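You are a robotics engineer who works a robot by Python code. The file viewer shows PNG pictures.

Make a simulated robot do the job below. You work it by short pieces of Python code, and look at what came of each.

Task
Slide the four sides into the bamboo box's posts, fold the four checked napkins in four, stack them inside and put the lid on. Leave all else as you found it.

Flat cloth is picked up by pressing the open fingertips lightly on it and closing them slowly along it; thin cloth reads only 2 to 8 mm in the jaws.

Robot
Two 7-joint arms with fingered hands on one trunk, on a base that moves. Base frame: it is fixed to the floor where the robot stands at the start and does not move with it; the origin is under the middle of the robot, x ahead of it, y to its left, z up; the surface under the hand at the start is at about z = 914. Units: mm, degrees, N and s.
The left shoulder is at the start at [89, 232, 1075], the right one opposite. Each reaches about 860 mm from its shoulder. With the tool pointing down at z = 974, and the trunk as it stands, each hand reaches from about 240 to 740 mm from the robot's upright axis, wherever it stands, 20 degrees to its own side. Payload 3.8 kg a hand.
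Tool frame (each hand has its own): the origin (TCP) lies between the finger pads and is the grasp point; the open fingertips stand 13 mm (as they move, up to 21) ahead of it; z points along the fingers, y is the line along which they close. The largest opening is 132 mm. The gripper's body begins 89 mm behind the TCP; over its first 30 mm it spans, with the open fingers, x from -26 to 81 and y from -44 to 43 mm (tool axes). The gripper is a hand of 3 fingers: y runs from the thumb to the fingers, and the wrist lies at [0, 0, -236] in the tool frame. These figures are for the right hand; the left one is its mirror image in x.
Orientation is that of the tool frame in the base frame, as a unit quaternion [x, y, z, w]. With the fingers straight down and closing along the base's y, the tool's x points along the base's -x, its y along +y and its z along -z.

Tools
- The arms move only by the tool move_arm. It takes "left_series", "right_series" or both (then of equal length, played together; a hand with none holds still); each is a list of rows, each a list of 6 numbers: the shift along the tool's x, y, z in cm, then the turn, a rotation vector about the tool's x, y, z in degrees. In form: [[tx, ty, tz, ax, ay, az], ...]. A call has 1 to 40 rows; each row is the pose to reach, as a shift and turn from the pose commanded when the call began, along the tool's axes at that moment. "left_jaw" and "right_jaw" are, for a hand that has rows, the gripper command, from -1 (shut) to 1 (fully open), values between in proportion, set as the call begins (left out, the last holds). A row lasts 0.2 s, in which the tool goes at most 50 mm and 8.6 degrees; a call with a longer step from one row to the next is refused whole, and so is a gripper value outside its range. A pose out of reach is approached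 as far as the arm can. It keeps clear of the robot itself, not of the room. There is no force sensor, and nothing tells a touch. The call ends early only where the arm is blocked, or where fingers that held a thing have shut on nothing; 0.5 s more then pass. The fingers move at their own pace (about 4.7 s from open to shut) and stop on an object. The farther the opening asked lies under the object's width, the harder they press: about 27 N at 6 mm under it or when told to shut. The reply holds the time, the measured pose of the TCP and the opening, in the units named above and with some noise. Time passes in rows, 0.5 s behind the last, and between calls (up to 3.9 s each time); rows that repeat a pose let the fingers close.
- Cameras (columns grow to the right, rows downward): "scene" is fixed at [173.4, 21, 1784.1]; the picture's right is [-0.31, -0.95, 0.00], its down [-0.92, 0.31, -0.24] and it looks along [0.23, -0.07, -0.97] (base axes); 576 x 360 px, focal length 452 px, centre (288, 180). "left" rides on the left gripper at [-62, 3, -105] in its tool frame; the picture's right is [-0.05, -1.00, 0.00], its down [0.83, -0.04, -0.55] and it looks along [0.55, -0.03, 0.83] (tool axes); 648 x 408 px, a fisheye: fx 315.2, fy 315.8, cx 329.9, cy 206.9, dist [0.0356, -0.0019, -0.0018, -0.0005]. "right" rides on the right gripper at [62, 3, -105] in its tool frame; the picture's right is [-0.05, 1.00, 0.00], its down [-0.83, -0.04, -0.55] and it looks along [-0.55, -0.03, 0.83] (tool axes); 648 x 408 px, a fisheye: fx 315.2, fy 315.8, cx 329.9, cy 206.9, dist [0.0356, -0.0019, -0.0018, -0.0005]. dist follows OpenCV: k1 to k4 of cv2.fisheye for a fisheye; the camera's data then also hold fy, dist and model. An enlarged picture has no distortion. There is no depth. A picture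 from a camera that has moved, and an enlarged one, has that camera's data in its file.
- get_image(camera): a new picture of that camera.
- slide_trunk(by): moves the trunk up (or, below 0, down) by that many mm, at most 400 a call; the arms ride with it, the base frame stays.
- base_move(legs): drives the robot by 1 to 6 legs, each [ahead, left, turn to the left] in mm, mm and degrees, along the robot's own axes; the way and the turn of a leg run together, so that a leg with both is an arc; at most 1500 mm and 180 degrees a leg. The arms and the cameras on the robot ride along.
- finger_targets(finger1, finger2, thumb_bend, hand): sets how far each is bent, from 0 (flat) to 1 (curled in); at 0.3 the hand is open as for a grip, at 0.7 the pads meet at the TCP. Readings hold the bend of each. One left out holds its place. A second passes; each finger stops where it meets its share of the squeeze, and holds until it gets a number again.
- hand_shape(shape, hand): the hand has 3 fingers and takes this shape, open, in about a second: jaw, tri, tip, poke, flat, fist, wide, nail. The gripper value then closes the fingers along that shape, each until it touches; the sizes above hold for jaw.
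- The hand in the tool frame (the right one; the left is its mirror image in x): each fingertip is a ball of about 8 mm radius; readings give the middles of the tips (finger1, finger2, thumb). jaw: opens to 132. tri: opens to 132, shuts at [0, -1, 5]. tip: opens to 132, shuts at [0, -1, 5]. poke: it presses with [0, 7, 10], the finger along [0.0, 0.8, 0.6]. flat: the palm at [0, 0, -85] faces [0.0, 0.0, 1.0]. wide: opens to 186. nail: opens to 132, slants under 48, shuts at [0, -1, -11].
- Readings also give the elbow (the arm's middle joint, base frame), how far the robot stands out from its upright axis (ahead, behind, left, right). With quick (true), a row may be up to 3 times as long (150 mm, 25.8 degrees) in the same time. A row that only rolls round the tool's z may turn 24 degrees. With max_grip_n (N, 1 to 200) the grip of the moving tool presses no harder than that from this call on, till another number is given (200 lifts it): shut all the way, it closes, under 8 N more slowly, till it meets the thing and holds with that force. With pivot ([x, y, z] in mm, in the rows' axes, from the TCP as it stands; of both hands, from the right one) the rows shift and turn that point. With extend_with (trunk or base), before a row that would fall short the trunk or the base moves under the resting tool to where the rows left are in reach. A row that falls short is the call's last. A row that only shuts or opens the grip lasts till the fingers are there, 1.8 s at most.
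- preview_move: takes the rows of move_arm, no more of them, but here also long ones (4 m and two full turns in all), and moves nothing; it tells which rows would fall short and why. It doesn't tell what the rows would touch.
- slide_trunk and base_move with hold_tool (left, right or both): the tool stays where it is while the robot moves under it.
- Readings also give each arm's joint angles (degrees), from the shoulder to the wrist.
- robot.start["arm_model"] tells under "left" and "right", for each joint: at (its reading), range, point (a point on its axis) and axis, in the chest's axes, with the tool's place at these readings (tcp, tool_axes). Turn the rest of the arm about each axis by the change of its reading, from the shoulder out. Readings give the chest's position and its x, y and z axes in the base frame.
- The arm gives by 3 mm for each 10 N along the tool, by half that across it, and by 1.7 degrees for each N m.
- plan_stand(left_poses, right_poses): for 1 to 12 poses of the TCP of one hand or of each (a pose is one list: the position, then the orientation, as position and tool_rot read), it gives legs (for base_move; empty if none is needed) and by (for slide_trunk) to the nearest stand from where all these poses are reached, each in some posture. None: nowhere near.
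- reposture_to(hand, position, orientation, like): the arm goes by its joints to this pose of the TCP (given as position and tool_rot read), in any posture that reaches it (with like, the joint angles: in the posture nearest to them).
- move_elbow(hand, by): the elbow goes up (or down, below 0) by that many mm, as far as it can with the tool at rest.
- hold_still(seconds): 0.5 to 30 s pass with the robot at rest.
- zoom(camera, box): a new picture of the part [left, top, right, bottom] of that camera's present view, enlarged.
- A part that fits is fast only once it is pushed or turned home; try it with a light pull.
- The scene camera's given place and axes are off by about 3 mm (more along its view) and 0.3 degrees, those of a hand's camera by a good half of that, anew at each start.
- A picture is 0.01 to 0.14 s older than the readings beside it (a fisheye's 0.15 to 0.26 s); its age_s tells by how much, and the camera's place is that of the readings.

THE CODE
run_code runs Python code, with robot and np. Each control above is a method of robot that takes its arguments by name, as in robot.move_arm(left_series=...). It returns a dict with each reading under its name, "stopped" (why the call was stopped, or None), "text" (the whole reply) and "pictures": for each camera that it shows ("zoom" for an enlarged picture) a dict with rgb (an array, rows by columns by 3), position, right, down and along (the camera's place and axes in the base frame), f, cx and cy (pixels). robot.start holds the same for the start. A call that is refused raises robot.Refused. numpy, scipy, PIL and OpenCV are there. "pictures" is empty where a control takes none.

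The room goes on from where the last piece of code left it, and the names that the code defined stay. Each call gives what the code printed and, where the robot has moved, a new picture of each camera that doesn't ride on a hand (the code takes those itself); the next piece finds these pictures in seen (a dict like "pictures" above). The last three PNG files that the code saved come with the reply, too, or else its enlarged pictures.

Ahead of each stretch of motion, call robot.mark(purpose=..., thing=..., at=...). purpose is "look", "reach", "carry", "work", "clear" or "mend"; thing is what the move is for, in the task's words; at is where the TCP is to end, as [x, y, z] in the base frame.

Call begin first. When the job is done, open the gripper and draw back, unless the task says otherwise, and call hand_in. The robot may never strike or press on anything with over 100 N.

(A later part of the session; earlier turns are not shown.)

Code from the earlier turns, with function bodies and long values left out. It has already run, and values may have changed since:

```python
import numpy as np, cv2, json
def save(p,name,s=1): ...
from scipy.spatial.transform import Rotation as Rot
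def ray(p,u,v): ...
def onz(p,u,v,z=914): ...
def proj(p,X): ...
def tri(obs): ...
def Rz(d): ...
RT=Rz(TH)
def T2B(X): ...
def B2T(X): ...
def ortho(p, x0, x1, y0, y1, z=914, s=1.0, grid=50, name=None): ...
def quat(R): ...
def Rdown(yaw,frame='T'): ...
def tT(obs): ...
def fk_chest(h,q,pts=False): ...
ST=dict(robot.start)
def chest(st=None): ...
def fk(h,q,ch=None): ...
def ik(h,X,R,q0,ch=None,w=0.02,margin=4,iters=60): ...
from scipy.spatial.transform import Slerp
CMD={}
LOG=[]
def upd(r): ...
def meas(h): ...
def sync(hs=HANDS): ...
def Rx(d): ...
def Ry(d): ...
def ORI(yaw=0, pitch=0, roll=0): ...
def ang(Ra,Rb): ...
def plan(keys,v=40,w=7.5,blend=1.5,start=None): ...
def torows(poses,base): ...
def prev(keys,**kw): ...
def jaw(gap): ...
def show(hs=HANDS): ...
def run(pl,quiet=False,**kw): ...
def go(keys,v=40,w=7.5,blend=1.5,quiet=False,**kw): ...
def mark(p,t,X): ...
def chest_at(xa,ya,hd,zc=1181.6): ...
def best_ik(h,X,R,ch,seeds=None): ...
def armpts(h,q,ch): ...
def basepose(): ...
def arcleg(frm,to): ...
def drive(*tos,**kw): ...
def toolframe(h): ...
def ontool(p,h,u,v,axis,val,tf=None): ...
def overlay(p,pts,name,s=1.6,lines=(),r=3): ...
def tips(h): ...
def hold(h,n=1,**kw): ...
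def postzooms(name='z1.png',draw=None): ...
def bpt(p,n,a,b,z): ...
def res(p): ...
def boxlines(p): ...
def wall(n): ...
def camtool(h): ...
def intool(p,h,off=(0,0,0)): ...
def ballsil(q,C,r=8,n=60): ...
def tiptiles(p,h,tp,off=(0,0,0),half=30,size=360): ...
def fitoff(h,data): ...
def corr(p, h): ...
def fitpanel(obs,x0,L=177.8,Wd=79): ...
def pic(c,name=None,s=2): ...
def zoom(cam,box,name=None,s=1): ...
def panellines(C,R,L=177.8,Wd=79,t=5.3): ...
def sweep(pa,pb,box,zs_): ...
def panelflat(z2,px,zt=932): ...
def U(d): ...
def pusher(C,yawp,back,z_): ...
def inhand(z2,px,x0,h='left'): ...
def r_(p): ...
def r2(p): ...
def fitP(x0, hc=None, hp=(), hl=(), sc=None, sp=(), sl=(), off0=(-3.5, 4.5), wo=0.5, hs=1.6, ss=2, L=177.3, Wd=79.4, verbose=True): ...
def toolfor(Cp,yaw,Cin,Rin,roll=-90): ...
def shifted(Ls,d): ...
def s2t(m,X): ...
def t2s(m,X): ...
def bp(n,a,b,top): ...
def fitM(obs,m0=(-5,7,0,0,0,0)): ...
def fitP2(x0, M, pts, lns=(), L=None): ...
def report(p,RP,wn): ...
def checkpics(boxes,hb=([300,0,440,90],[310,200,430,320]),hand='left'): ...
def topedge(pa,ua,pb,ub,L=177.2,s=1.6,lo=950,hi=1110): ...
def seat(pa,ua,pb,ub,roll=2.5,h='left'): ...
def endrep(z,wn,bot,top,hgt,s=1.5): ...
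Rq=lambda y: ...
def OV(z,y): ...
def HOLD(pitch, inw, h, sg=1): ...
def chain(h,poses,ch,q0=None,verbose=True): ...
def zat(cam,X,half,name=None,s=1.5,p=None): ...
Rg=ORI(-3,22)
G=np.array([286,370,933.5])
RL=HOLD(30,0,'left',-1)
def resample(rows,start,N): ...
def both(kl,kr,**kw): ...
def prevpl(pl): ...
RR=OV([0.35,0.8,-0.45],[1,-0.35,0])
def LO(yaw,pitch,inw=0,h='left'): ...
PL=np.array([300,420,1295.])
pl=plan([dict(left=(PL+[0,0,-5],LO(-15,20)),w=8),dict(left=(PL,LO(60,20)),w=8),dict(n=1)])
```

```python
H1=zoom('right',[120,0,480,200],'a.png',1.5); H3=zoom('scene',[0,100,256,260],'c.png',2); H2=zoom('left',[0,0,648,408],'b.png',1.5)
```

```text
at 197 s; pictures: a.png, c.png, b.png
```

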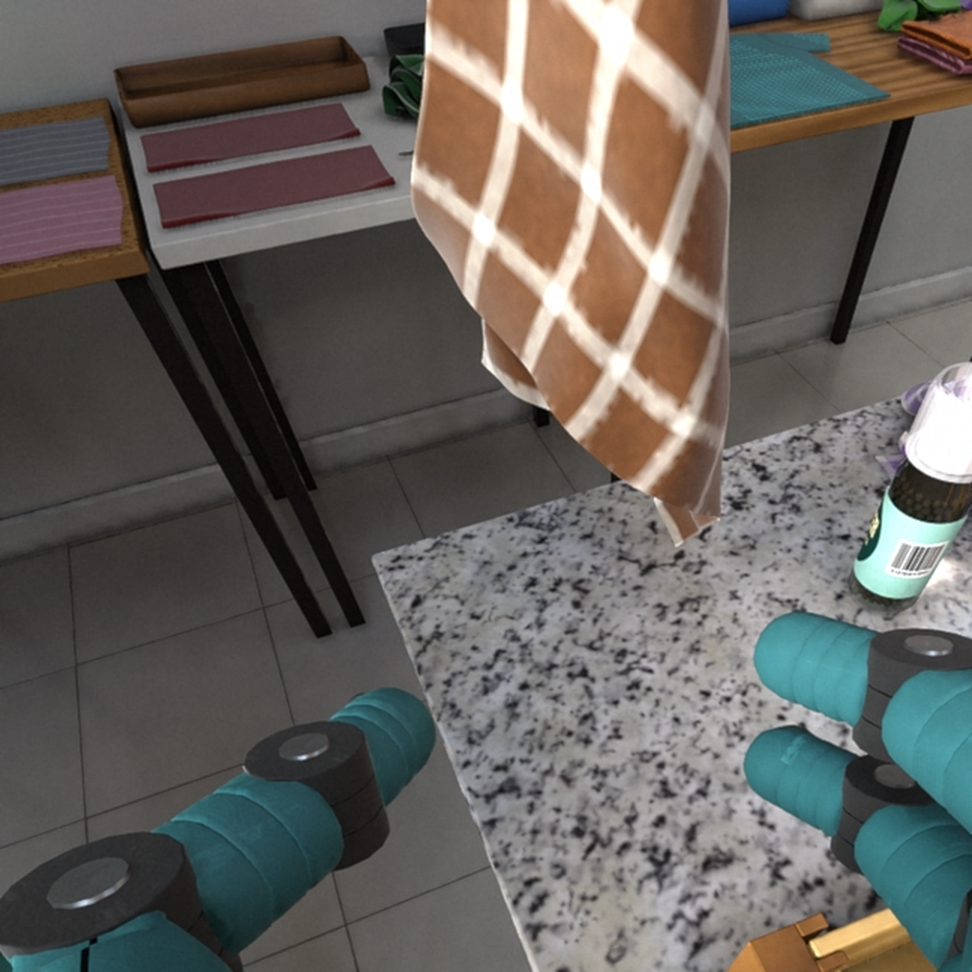

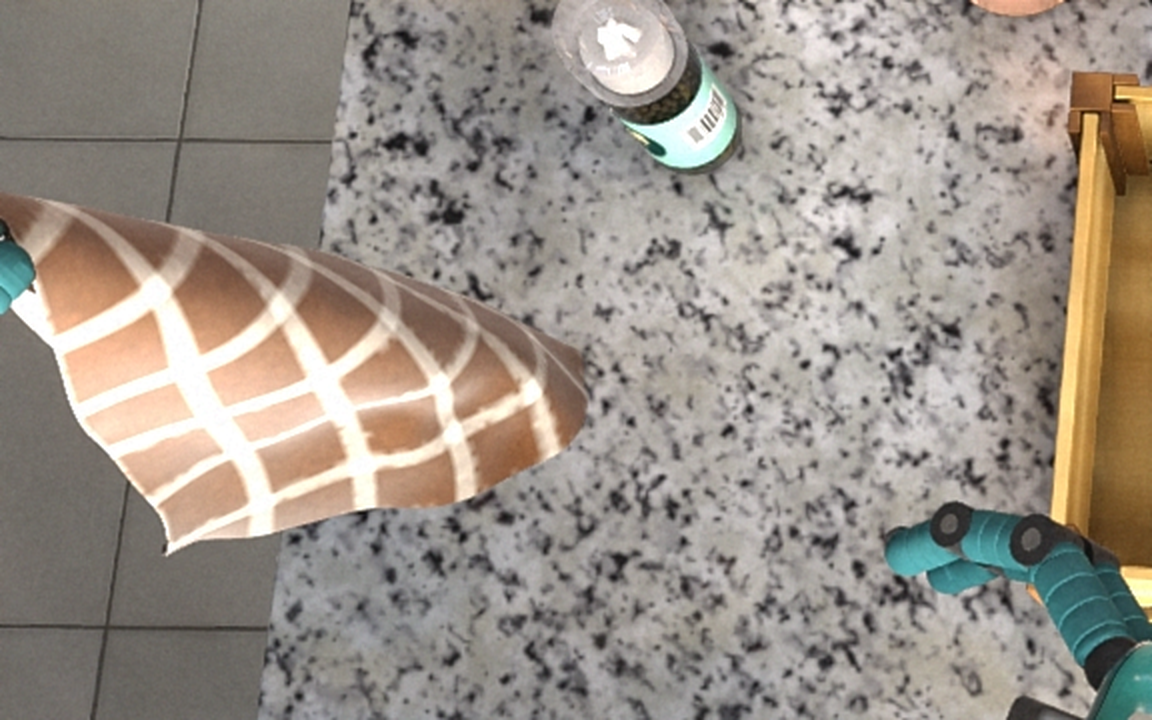

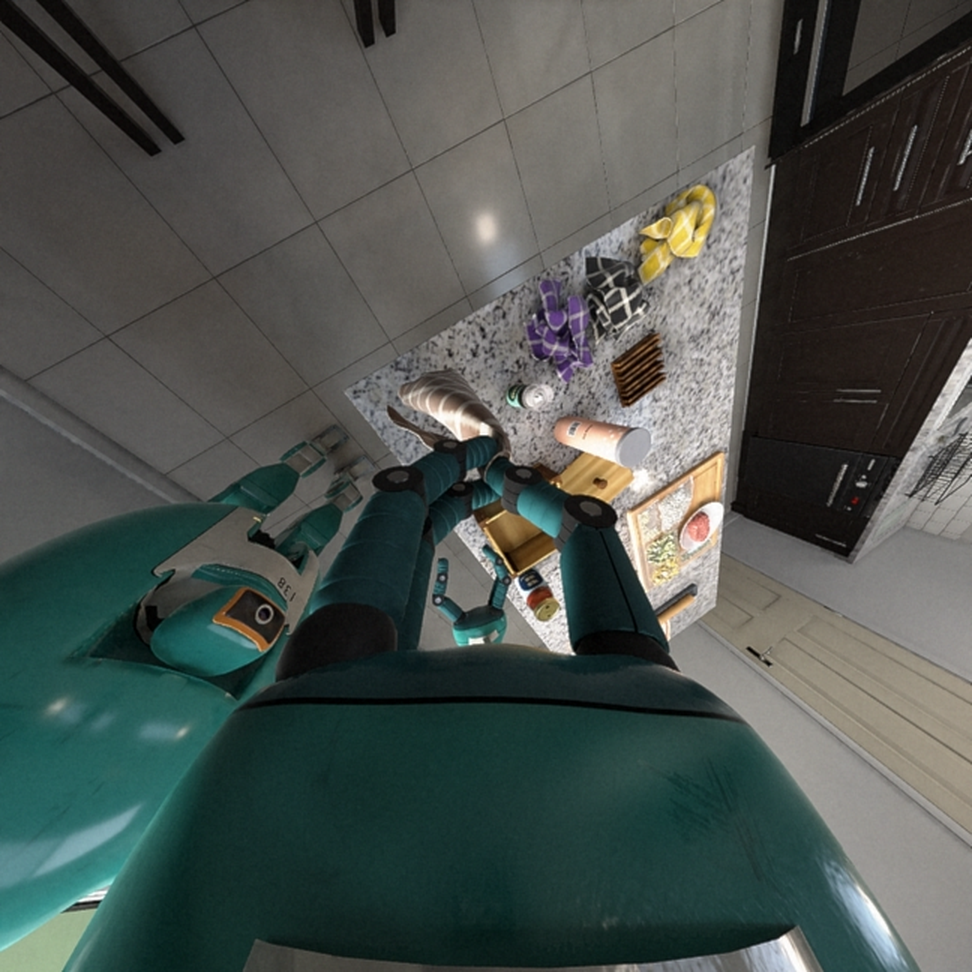

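```python
H2=zoom('left',[215,105,375,265],'b.png',1.5); H1=zoom('right',[200,0,360,140],'a.png',1.5); H3=zoom('scene',[0,150,128,230],'c.png',2)
```

```text
at 197 s; pictures: b.png, a.png, c.png
```

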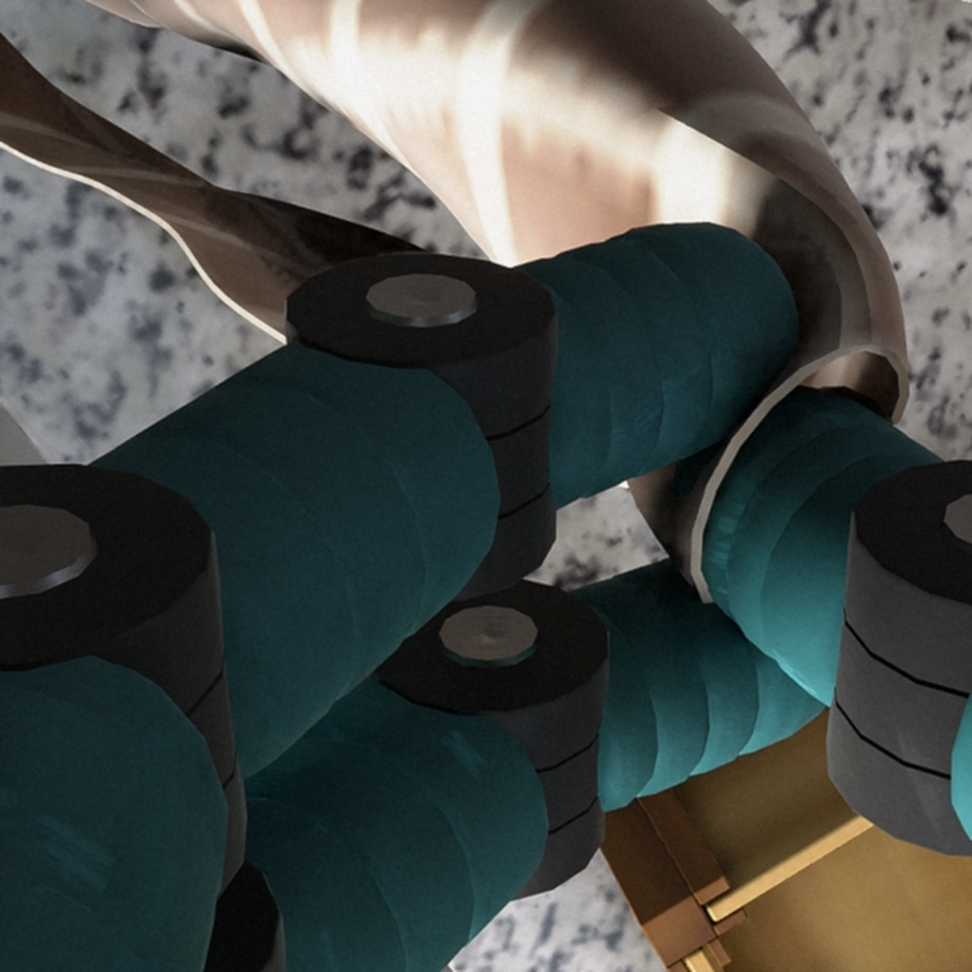

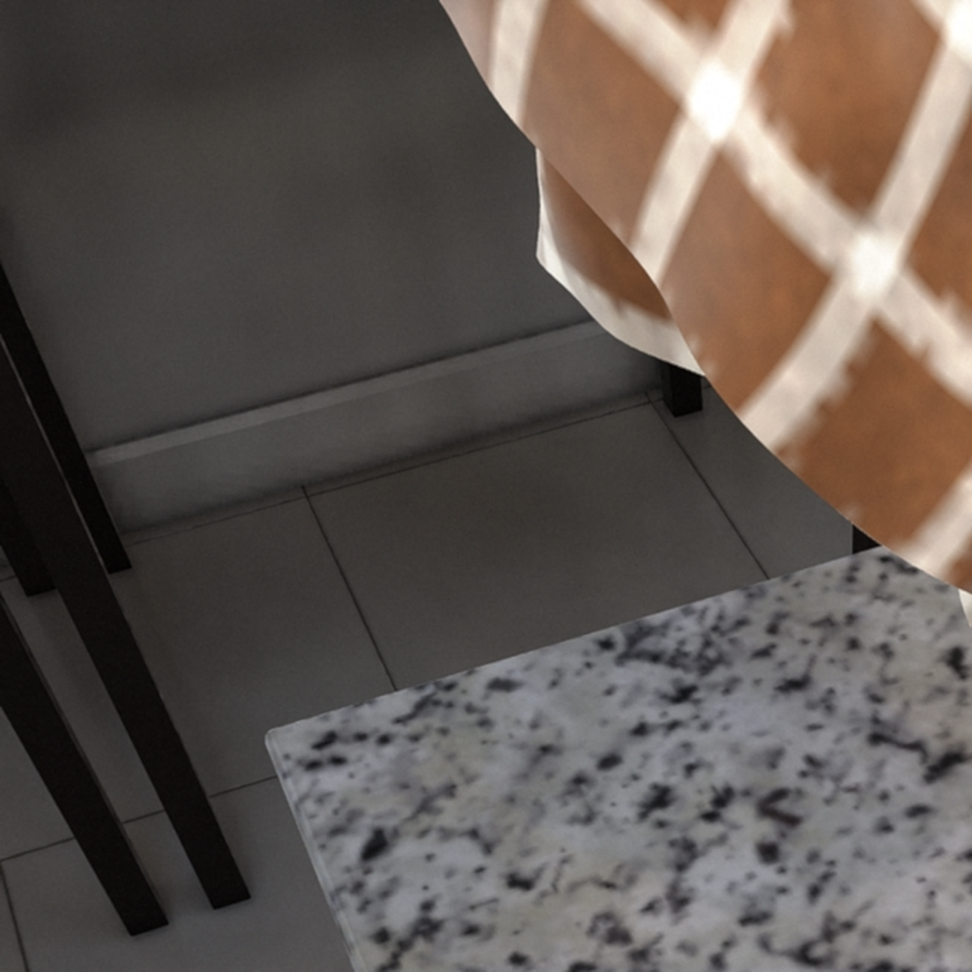

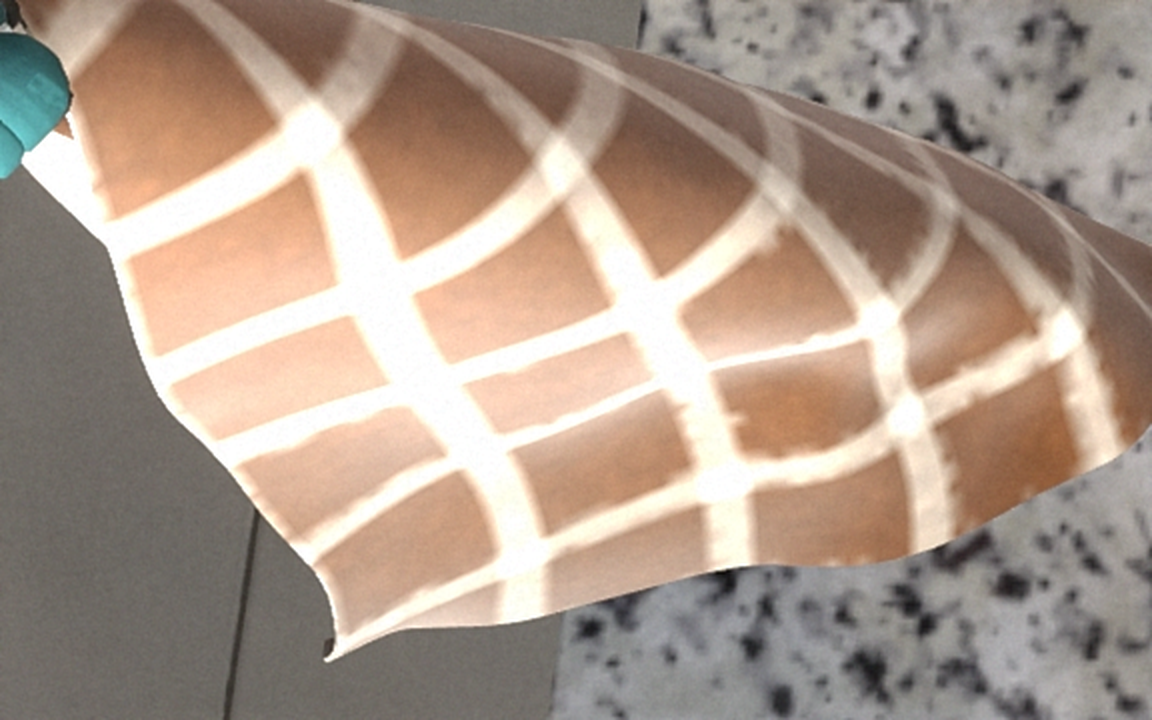

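```python
H1=zoom('right',[120,0,480,200]); H2=zat('left',[240,430,1050],50,'b.png',1.5)
for n,a,b in [('C',(415,222),(327,661)),('s6e',(413,175),(340,635)),('s6r1',(485,231),(520,563)),('r1e',(470,298),(522,620)),('s6r2',(555,298),(725,483)),('s5r1',(512,103),(480,455)),('s5e',(427,40),(315,555)),('s5r2',(592,185),(685,378)),('s6r3',(619,365),(905,415)),('s6r4',(683,422),(1060,335))]:
    print(n,*tT([(H1,a[0]/1.5,a[1]/1.5),(H3,b[0]/2,b[1]/2)]))
```

```text
C [ 251.6  456.5 1105.9] [0.8 0.8]
s6e [ 252.8  446.  1122.3] [1.6 1.6]
s6r1 [ 268.1  423.4 1111.6] [0.3 0.3]
r1e [ 262.   433.9 1088. ] [0.4 0.4]
s6r2 [ 283.7  397.  1098.7] [1.1 1.1]
s5r1 [ 279.7  415.6 1143.8] [0.8 0.8]
s5e [ 261.1  433.3 1155.1] [1. 1.]
s5r2 [ 295.5  391.3 1129.5] [1. 1.]
s6r3 [ 298.6  374.1 1083.8] [1.3 1.3]
s6r4 [ 316.6  354.4 1068.8] [1.6 1.6]
at 197 s; pictures: b.png
```

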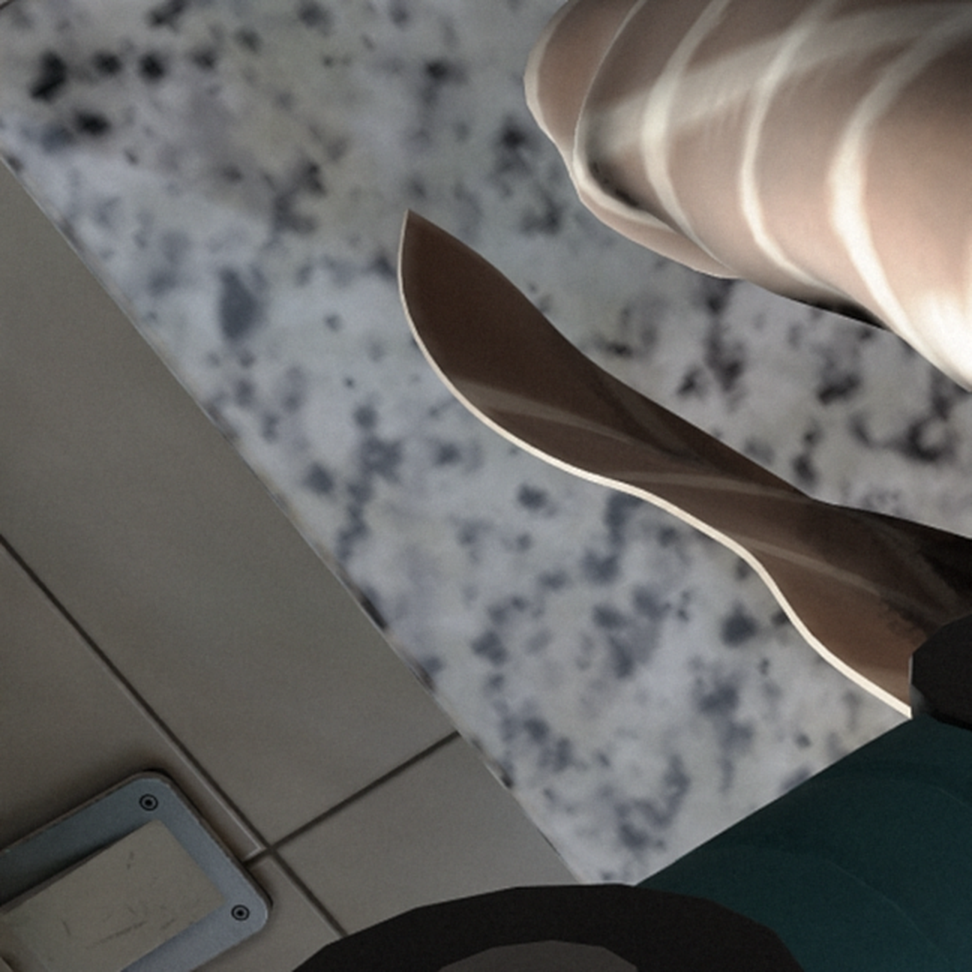

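```python
print('tip',tT([(H1,415/1.5,222/1.5),(H2,408/1.5,210/1.5)]),tT([(H3,340/2,635/2),(H2,470/1.5,400/1.5)]))
def HZ(hd,el,sg=1):
    z=Rz(hd)@np.array([np.cos(np.radians(el)),0,np.sin(np.radians(el))]); return OV(z,sg*Rz(hd)@np.array([0,-1.,0]))
mark('reach','brown checked napkin',[255,355,1105])
pl=both([dict(left=(PL,LO(150,20)),w=7),dict(n=1)],[dict(right=((185,300,1115),HZ(38,-12))),dict(n=1)],blend=3)
if prevpl(pl): run(pl,right_jaw=jaw(50))
```

```text
tip (array([ 255.1,  470.6, 1100.7]), array([1.4, 1.4])) (array([ 253.5,  451.4, 1113.8]), array([2.4, 2.4]))
17 rows: right hand would fall short: row 10, 11, 12, 13, 14, 15, 16, 17 (row 10: joint 4 at its end (1 is at the shoulder); short by 6.0 mm and 2.0 degrees; the last pose is in reach with the trunk moved by -200.0 mm; with extend_with the robot looks for a place from which the rows are in reach)
at 197 s; pictures: scene
```

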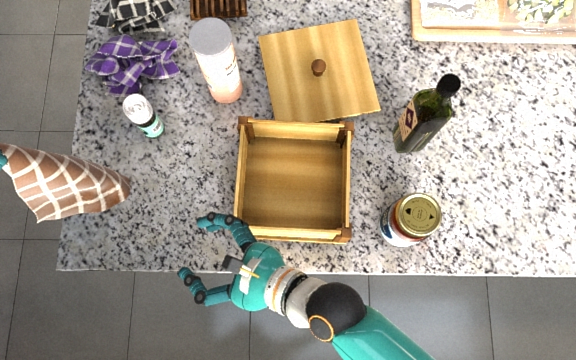

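```python
H1=zoom('right',[120,0,520,300],'a.png',1.5); H3=zoom('scene',[0,130,192,250],'c.png',2); H2=zat('left',[260,370,1050],70,'b.png',1.3)
```

```text
at 197 s; pictures: a.png, c.png, b.png
```

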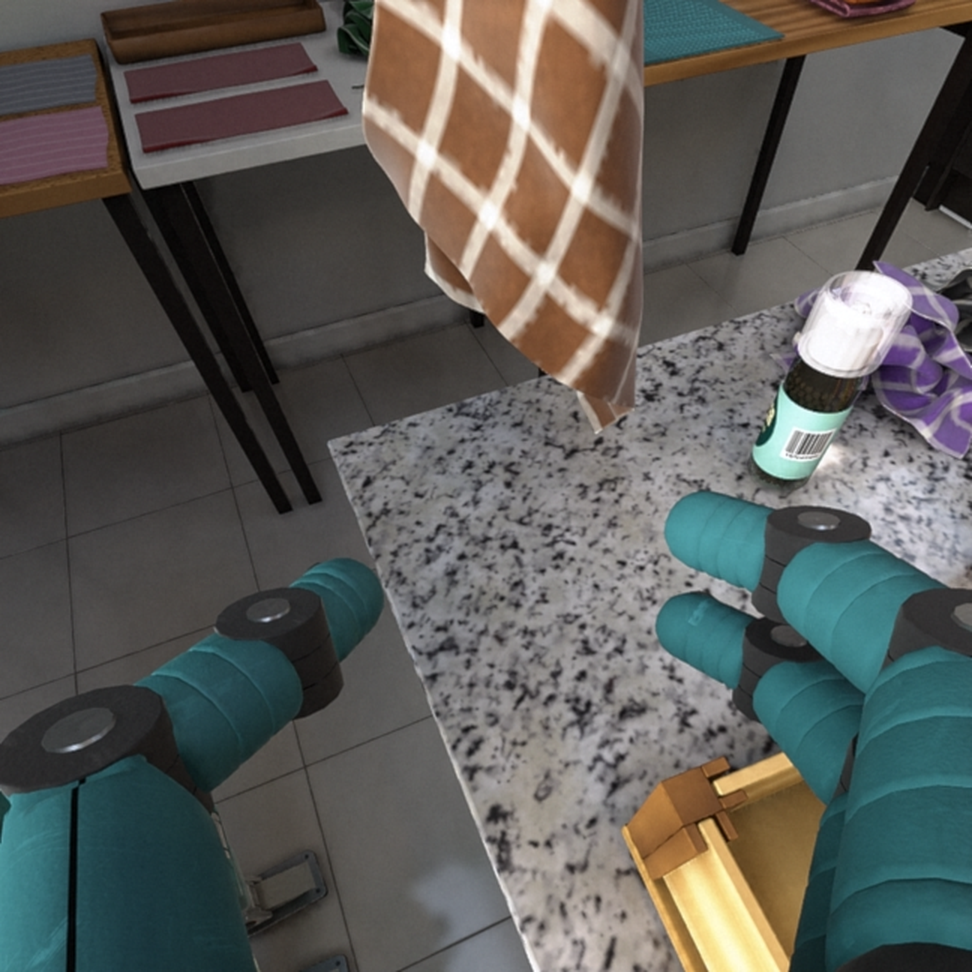

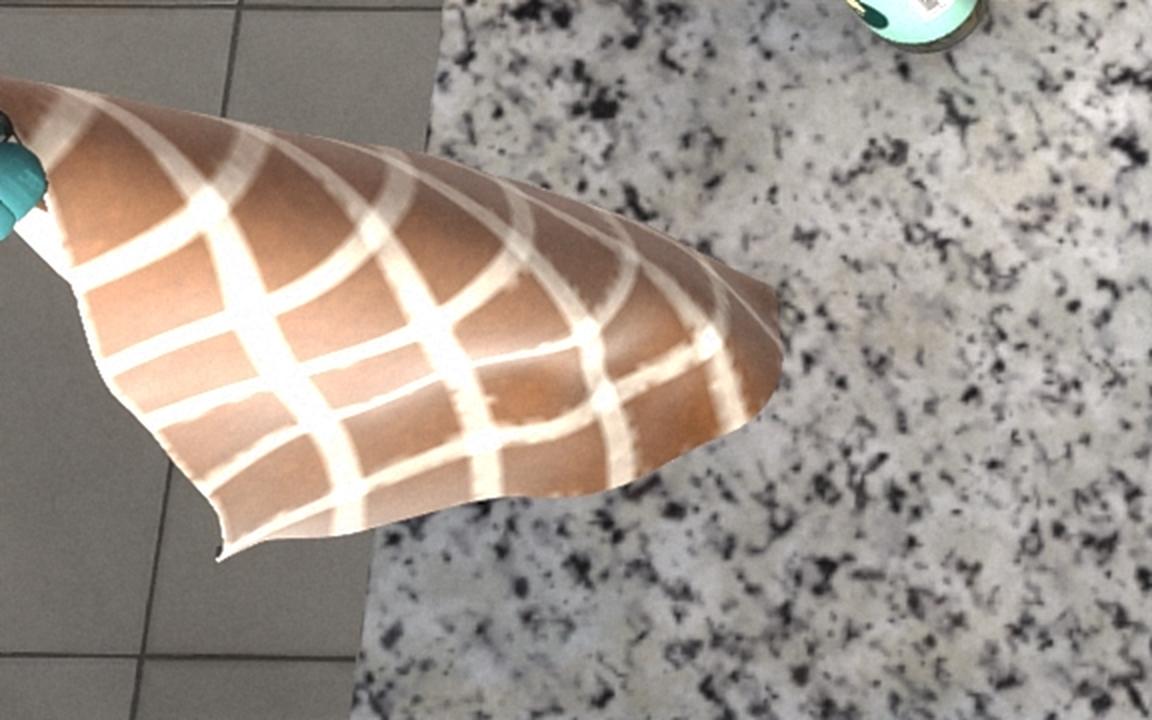

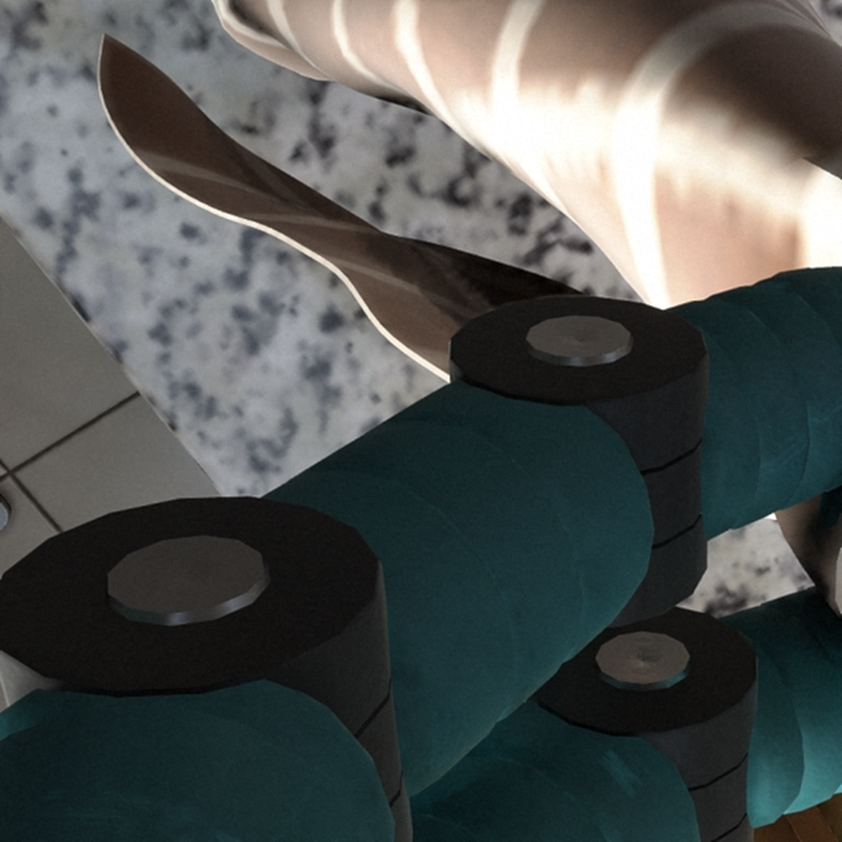

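```python
PL=np.array([340,420,1295.])
mark('reach','brown checked napkin',[315,360,1105])
pl=both([dict(left=(PL,LO(172,25)),w=8),dict(n=1)],[dict(right=((250,290,1112),HZ(46,-12))),dict(n=1)],blend=3)
if prevpl(pl): run(pl,right_jaw=jaw(50))
```

```text
19 rows: every row is in reach
left T [ 338.4  420.6 1295.7] err [-1.6  0.6  0.7] aerr 0.2 gap 0.0 q [126  38 -74  59 -85  96 130] elb [  55.  620. 1384.]
right T [ 250.   290.  1112.1] err [0.  0.  0.1] aerr 0.3 gap 49.6 q [ 125   72 -132  134  144   38   53] elb [   1.  -89. 1352.]
at 201 s; pictures: scene
```

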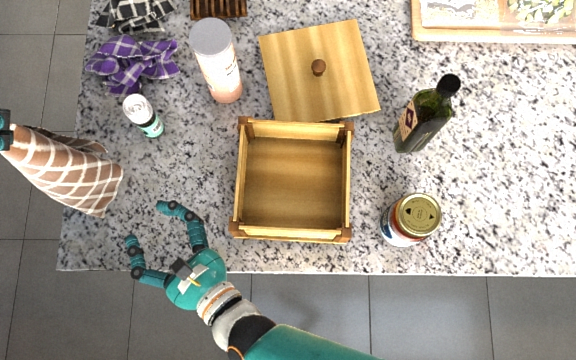

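```python
H1=zoom('right',[120,0,520,300],'a.png',1.5); H3=zoom('scene',[0,110,192,230],'c.png',2); H2=zoom('left',[200,80,460,340],'b.png',1.3)
```

```text
at 205 s; pictures: a.png, c.png, b.png
```

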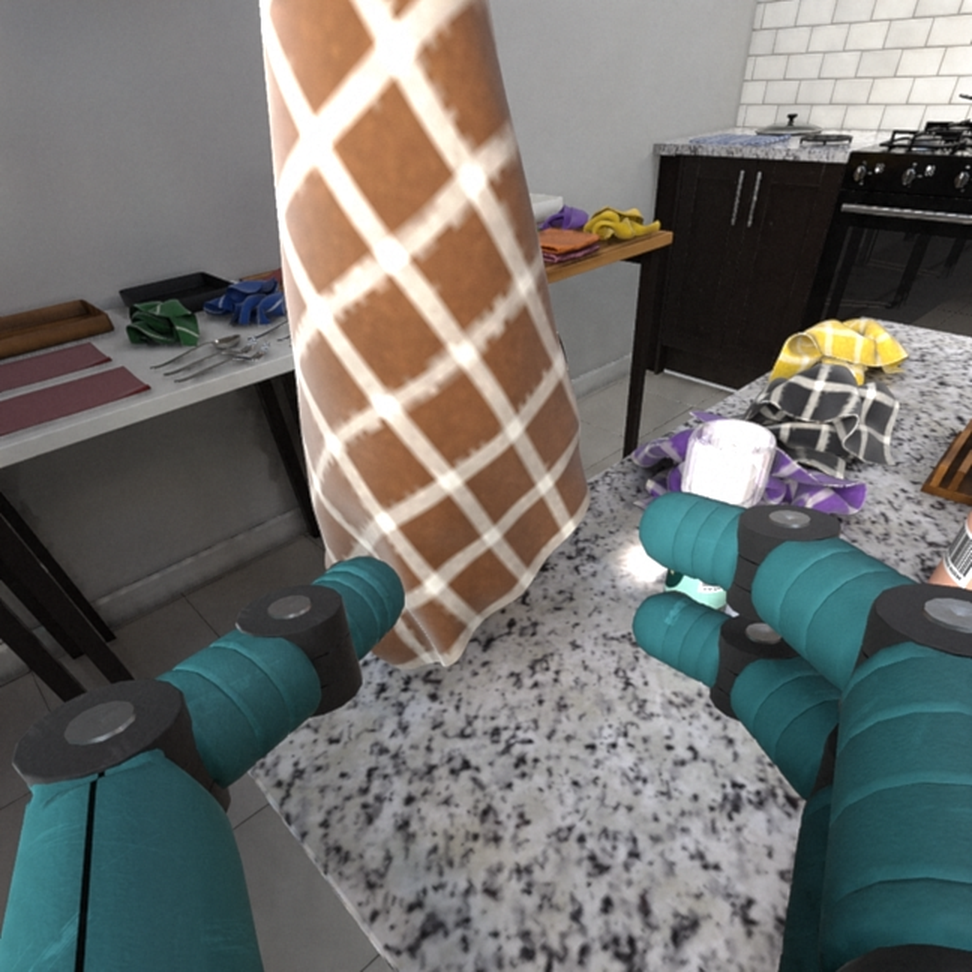

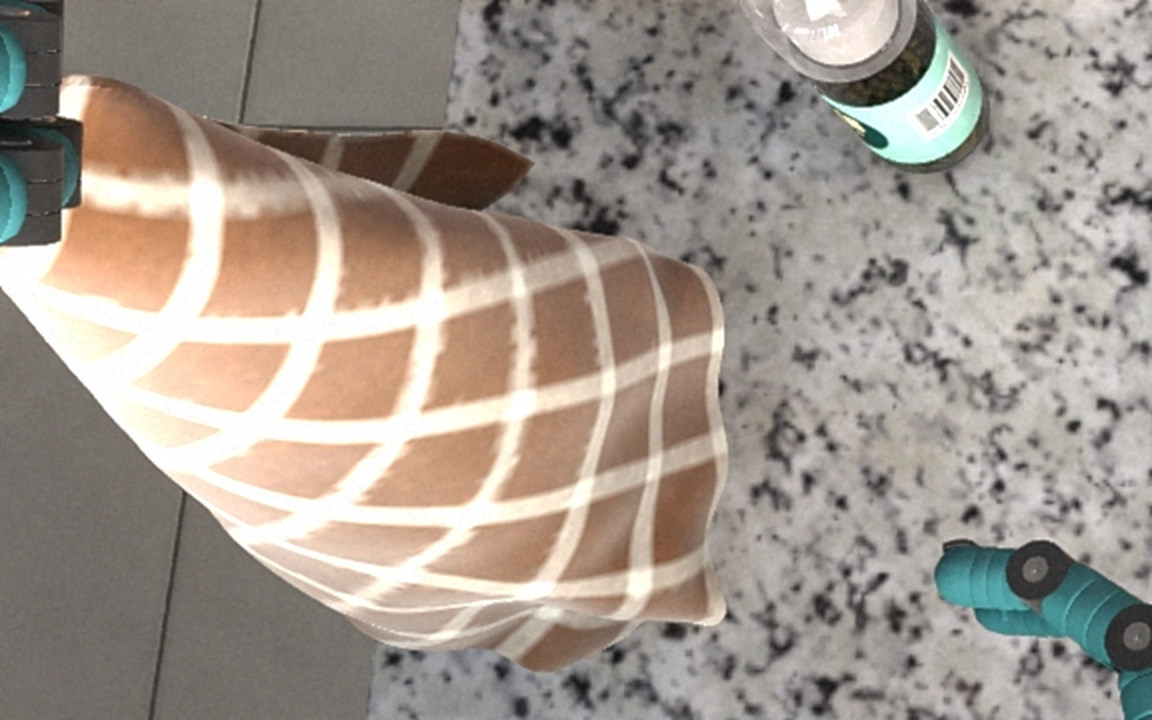

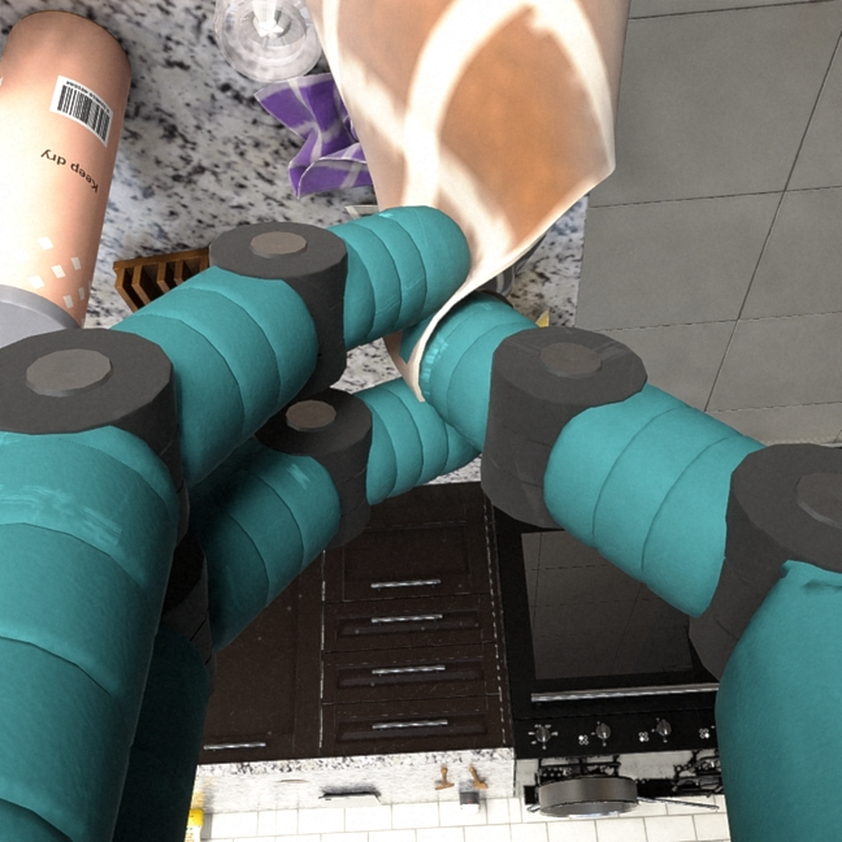

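```python
for n,a,z in [('tip',(533,162),1098),('s6e',(440,132),1120),('s5e',(340,132),1153),('r1e',(487,208),1085)]:
    print(n,B2T(onz(H3,a[0]/2,a[1]/2,z)))
print(tT([(H1,565/1.5,352/1.5),(H3,533/2,162/2)]))
PL=np.array([275,440,1295.])
mark('reach','brown checked napkin',[325,410,1105])
pl=both([dict(left=(PL,LO(152,25)),v=12,w=4),dict(n=1)],[dict(right=((280,285,1112),HZ(62,-12))),dict(right=((308,315,1112),HZ(78,-12))),dict(n=1)],blend=3)
if prevpl(pl): run(pl)
```

```text
tip [ 393.1  396.6 1098. ]
s6e [ 393.5  411.3 1120. ]
s5e [ 381.5  419.2 1153. ]
r1e [ 384.4  413.6 1085. ]
(array([ 390.6,  399. , 1099.3]), array([3.6, 3.6]))
10 rows: every row is in reach
left T [ 273.7  440.9 1295.4] err [-1.3  0.9  0.4] aerr 0.4 gap 0.0 q [126  49 -71  80 -82  99 121] elb [  37.  676. 1390.]
right T [ 307.2  315.2 1111.6] err [-0.8  0.2 -0.4] aerr 0.2 gap 49.8 q [ 114   62 -125   95   49   41  141] elb [  49.  -54. 1318.]
at 208 s; pictures: scene
```

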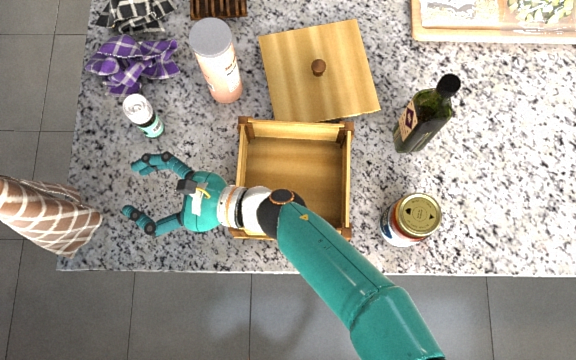

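```python
H1=zoom('right',[120,0,520,300],'a.png',1.5); H3=zoom('scene',[0,140,192,260],'c.png',2)
```

```text
at 210 s; pictures: a.png, c.png
```

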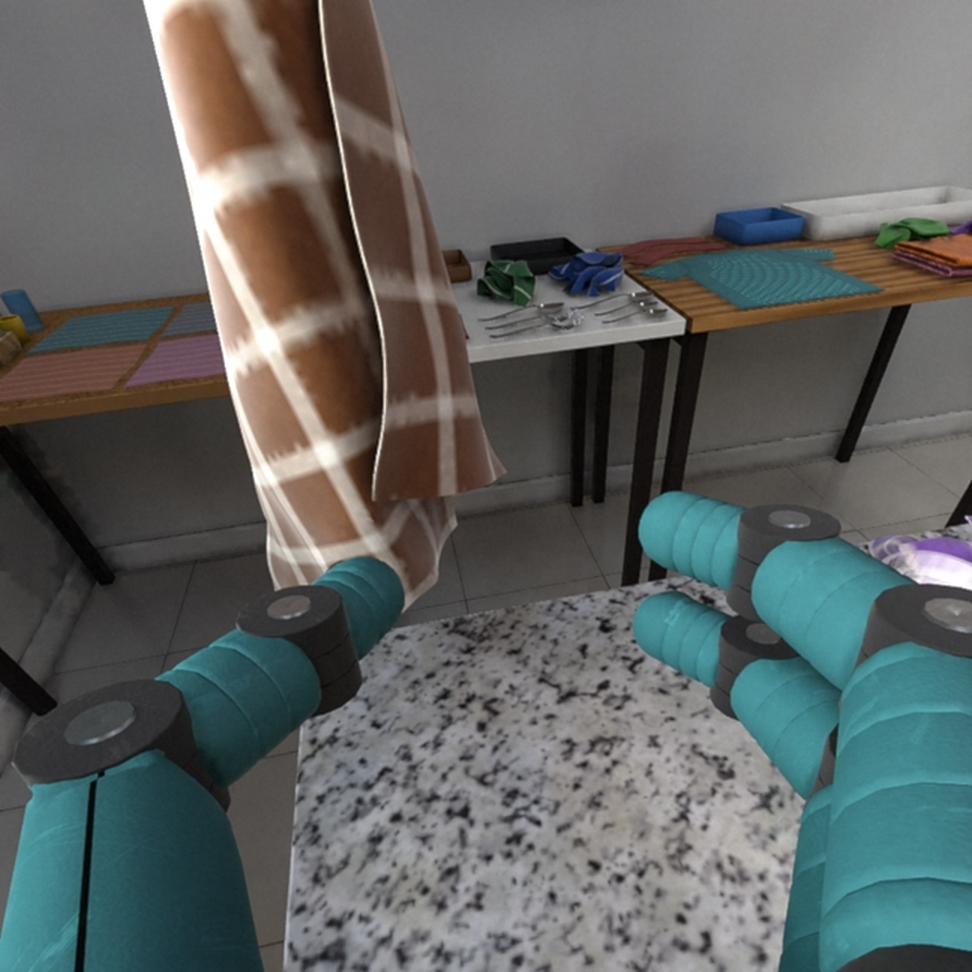

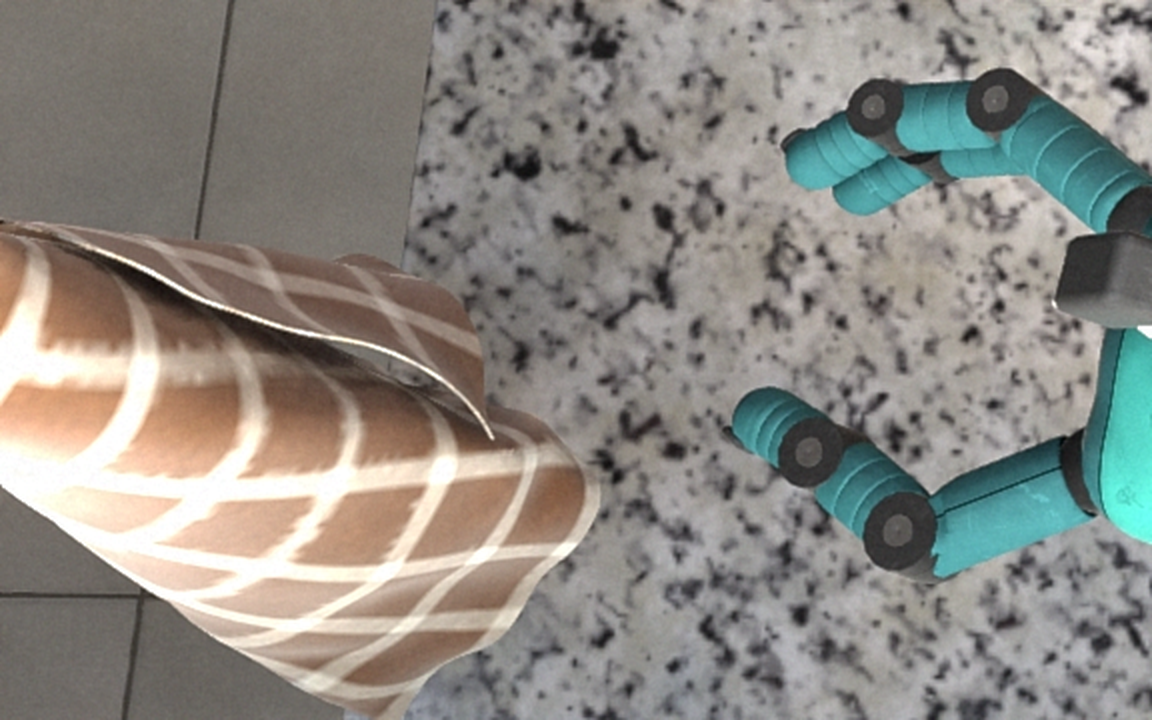

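```python
for n,a,b in [('tip',(374,500),(492,438)),('s6e',(387,412),(425,372)),('s5e',(372,290),(322,337)),('r1e',(446,496),(483,352)),('s6r1',(445,405),(380,305)),('Bx1',(325,450),(443,462)),('Bx2',(272,342),(345,470)),('Bx3',(385,545),(530,455))]:
    print(n,*tT([(H1,a[0]/1.5,a[1]/1.5),(H3,b[0]/2,b[1]/2)]))
print(tips('right'))
overlay(H3,list(np.array(tips('right'))),'c.png',2,r=6);
ch=chest()
q=ST['right_joint angles']
chain('right',[(CMD['right'][0],CMD['right'][1]),((300,400,1100),HZ(75,-20)),((290,300,1170),HZ(70,-45)),((280,230,1200),HOLD(35,25,'right',-1)),((400,230,1060),HOLD(30,25,'right',-1)),((260,230,940),HOLD(40,25,'right',-1))],ch,q);
```

```text
tip [ 273.4  396.5 1092.2] [2.2 2.2]
s6e [ 284.5  402.8 1117.8] [1. 1.]
s5e [ 287.3  413.9 1147.6] [1.1 1.1]
r1e [ 297.3  404.5 1085.1] [2.1 2.1]
s6r1 [ 303.3  419.9 1110.4] [1.2 1.2]
Bx1 [ 263.5  399.5 1110.2] [1.4 1.4]
Bx2 [ 256.9  409.1 1138.8] [1.5 1.5]
Bx3 [ 272.5  394.  1075.6] [3.1 3.1]
[array([ 340.9,  315.6, 1123.3]), array([ 339.7,  311. , 1098.7]), array([ 274.8,  325.3, 1111.2])]
   right [ 308.  315. 1112.] [ 114.   62. -125.   95.   49.   41.  141.] 0.0
   right [ 300.  400. 1100.] [ 118.   54. -121.   98.   56.   23.  141.] 0.0
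   right [ 290.  300. 1170.] [ 144.   60. -142.  106.   35.   23.  167.] 47.9
   right [ 280.  230. 1200.] [ 151.   70. -142.  104.   -9.   27.  167.] 57.1
   right [ 400.  230. 1060.] [ 131.   50. -142.   84.   -2.   23.  167.] 48.4
   right [260. 230. 940.] [ 122.   59. -140.  125.   -2.  -27.  152.] 12.9
at 210 s; pictures: c.png
```

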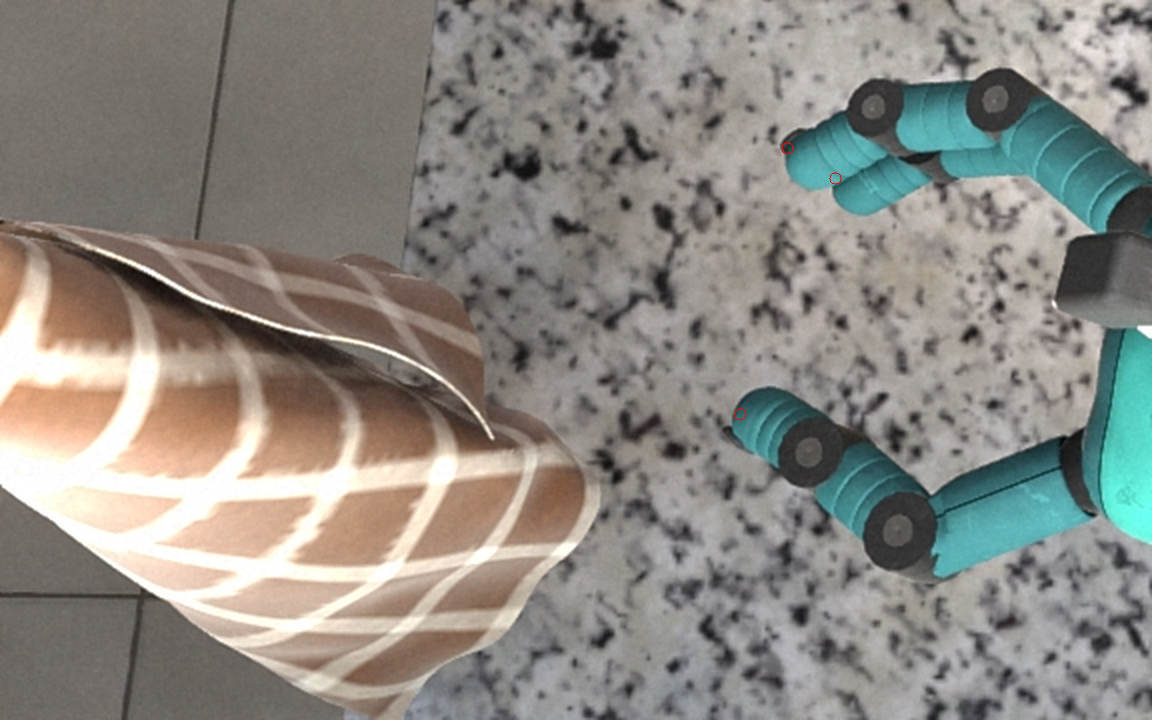

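```python
keys=[dict(right=((312,335,1125),HZ(86,-25))),dict(right=((318,425,1100),HZ(86,-25))),dict(right=((300,300,1170),HZ(70,-45))),dict(right=((280,230,1200),HOLD(35,25,'right',-1))),dict(right=((400,230,1060),HOLD(30,25,'right',-1))),dict(right=((260,230,940),HOLD(40,25,'right',-1)))]
pl=prev(keys)
ch=chest()
for q0 in ([100,60,-90,100,100,-30,80],):
    chain('right',[k['right'] for k in keys],ch,q0)
```

```text
25 rows: right hand would fall short: row 8, 9, 10, 11, 12, 13, 14, 15, 16, 17, 18 (row 8: joint 3, 7 at its end (1 is at the shoulder); short by 11.0 mm and 2.0 degrees; another posture of the arm reaches the last pose; with extend_with the robot looks for a place from which the rows are in reach)
   right [ 312.  335. 1125.] [ 82.  58. -61.  84. 140. -50.  32.] 0.3
   right [ 318.  425. 1100.] [ 86.  46. -66.  80. 135. -43.  36.] 0.3
   right [ 300.  300. 1170.] [107.  67. -80.  94. 125. -51.  67.] 0.0
   right [ 280.  230. 1200.] [116.  79. -83. 112. 101. -55.  56.] 0.0
   right [ 400.  230. 1060.] [101.  62. -87.  85. 103. -45.  39.] 0.0
   right [260. 230. 940.] [ 84.  73. -92. 126.  36. -38.  93.] 0.2
at 210 s; pictures: scene
```

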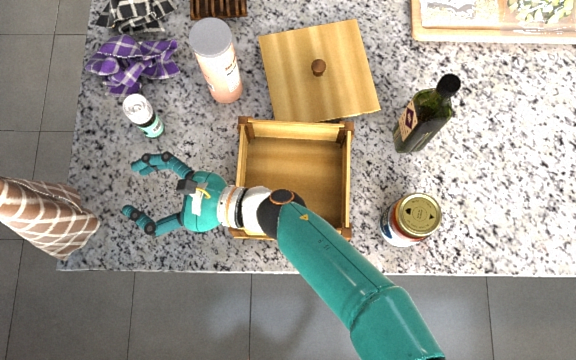

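```python
q0=np.array(ST['right_joint angles']); ch=chest()
Xs,Rs=np.array([312,325,1130.]),HZ(86,-25)
for seed in ([82,58,-61,84,140,-50,32],[100,60,-90,100,120,-30,70],[110,62,-100,95,110,-25,80]):
    q1,e=ik('right',T2B(Xs),RT@Rs,seed,ch); print(q1.round(),e)
    for t in np.linspace(0,1,7):
        X,R=fk('right',q0+(q1-q0)*t,ch); print('   ',B2T(X).round(),(RT.T@R)[:,2].round(2),round(ang(RT.T@R,Rs)))
```

```text
[ 82.  59. -61.  84. 140. -52.  32.] 0.08537041529896605
    [ 307.  315. 1111.] [ 0.2  1.  -0.2] 15
    [ 375.  319. 1129.] [ 0.5  0.9 -0.2] 27
    [ 419.  308. 1127.] [ 0.6  0.8 -0.2] 35
    [ 433.  299. 1110.] [ 0.6  0.7 -0.3] 36
    [ 415.  303. 1093.] [ 0.5  0.7 -0.5] 31
    [ 371.  316. 1096.] [ 0.3  0.8 -0.5] 18
    [ 312.  325. 1130.] [ 0.1  0.9 -0.4] 0
[ 84.  60. -64.  84. 143. -50.  30.] 0.014427855266791575
    [ 307.  315. 1111.] [ 0.2  1.  -0.2] 15
    [ 376.  316. 1129.] [ 0.5  0.9 -0.2] 27
    [ 421.  304. 1127.] [ 0.6  0.8 -0.2] 35
    [ 434.  294. 1109.] [ 0.7  0.7 -0.3] 37
    [ 415.  298. 1092.] [ 0.5  0.7 -0.5] 31
    [ 371.  313. 1095.] [ 0.3  0.8 -0.5] 19
    [ 312.  325. 1130.] [ 0.1  0.9 -0.4] 0
[ 85.  60. -66.  84. 145. -50.  29.] 0.01367664965328583
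    [ 307.  315. 1111.] [ 0.2  1.  -0.2] 15
    [ 377.  315. 1129.] [ 0.5  0.9 -0.2] 28
    [ 421.  301. 1127.] [ 0.6  0.8 -0.2] 36
    [ 435.  290. 1108.] [ 0.7  0.7 -0.3] 37
    [ 416.  294. 1091.] [ 0.5  0.7 -0.5] 31
    [ 371.  311. 1094.] [ 0.3  0.8 -0.5] 19
    [ 312.  325. 1130.] [ 0.1  0.9 -0.4] 0
at 210 s; pictures: none, as the robot has not moved
```

```python
PL=np.array([268,440,1295.])
mark('mend','brown checked napkin',Xs)
go([dict(left=(PL,LO(180,25)),w=8)],blend=1)
def repost(h,X,R,like):
    r=upd(robot.reposture_to(hand=h,position=[float(x) for x in T2B(X)],orientation=[float(x) for x in Rot.from_matrix(RT@R).as_quat()],like=[float(x) for x in like])); LOG.append(r['text']); sync([h]); print(r['stopped']); show([h])
Xs=np.array([310,320,1135.])
repost('right',Xs,Rs,[88,60,-68,84,140,-48,35])
H1=zoom('right',[120,0,520,300],'a.png',1.5); H3=zoom('scene',[0,140,192,260],'c.png',2)
```

```text
left T [ 267.3  440.7 1295.3] err [-0.7  0.7  0.3] aerr 0.1 gap 0.0 q [127  50 -71  82 -81  99 150] elb [  33.  681. 1392.]
None
right T [ 310.   320.1 1135.3] err [0. 0. 0.] aerr 0.0 gap 49.8 q [ 83  60 -61  85 141 -51  32] elb [  60.  -78. 1202.]
at 215 s; pictures: scene, a.png, c.png
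```

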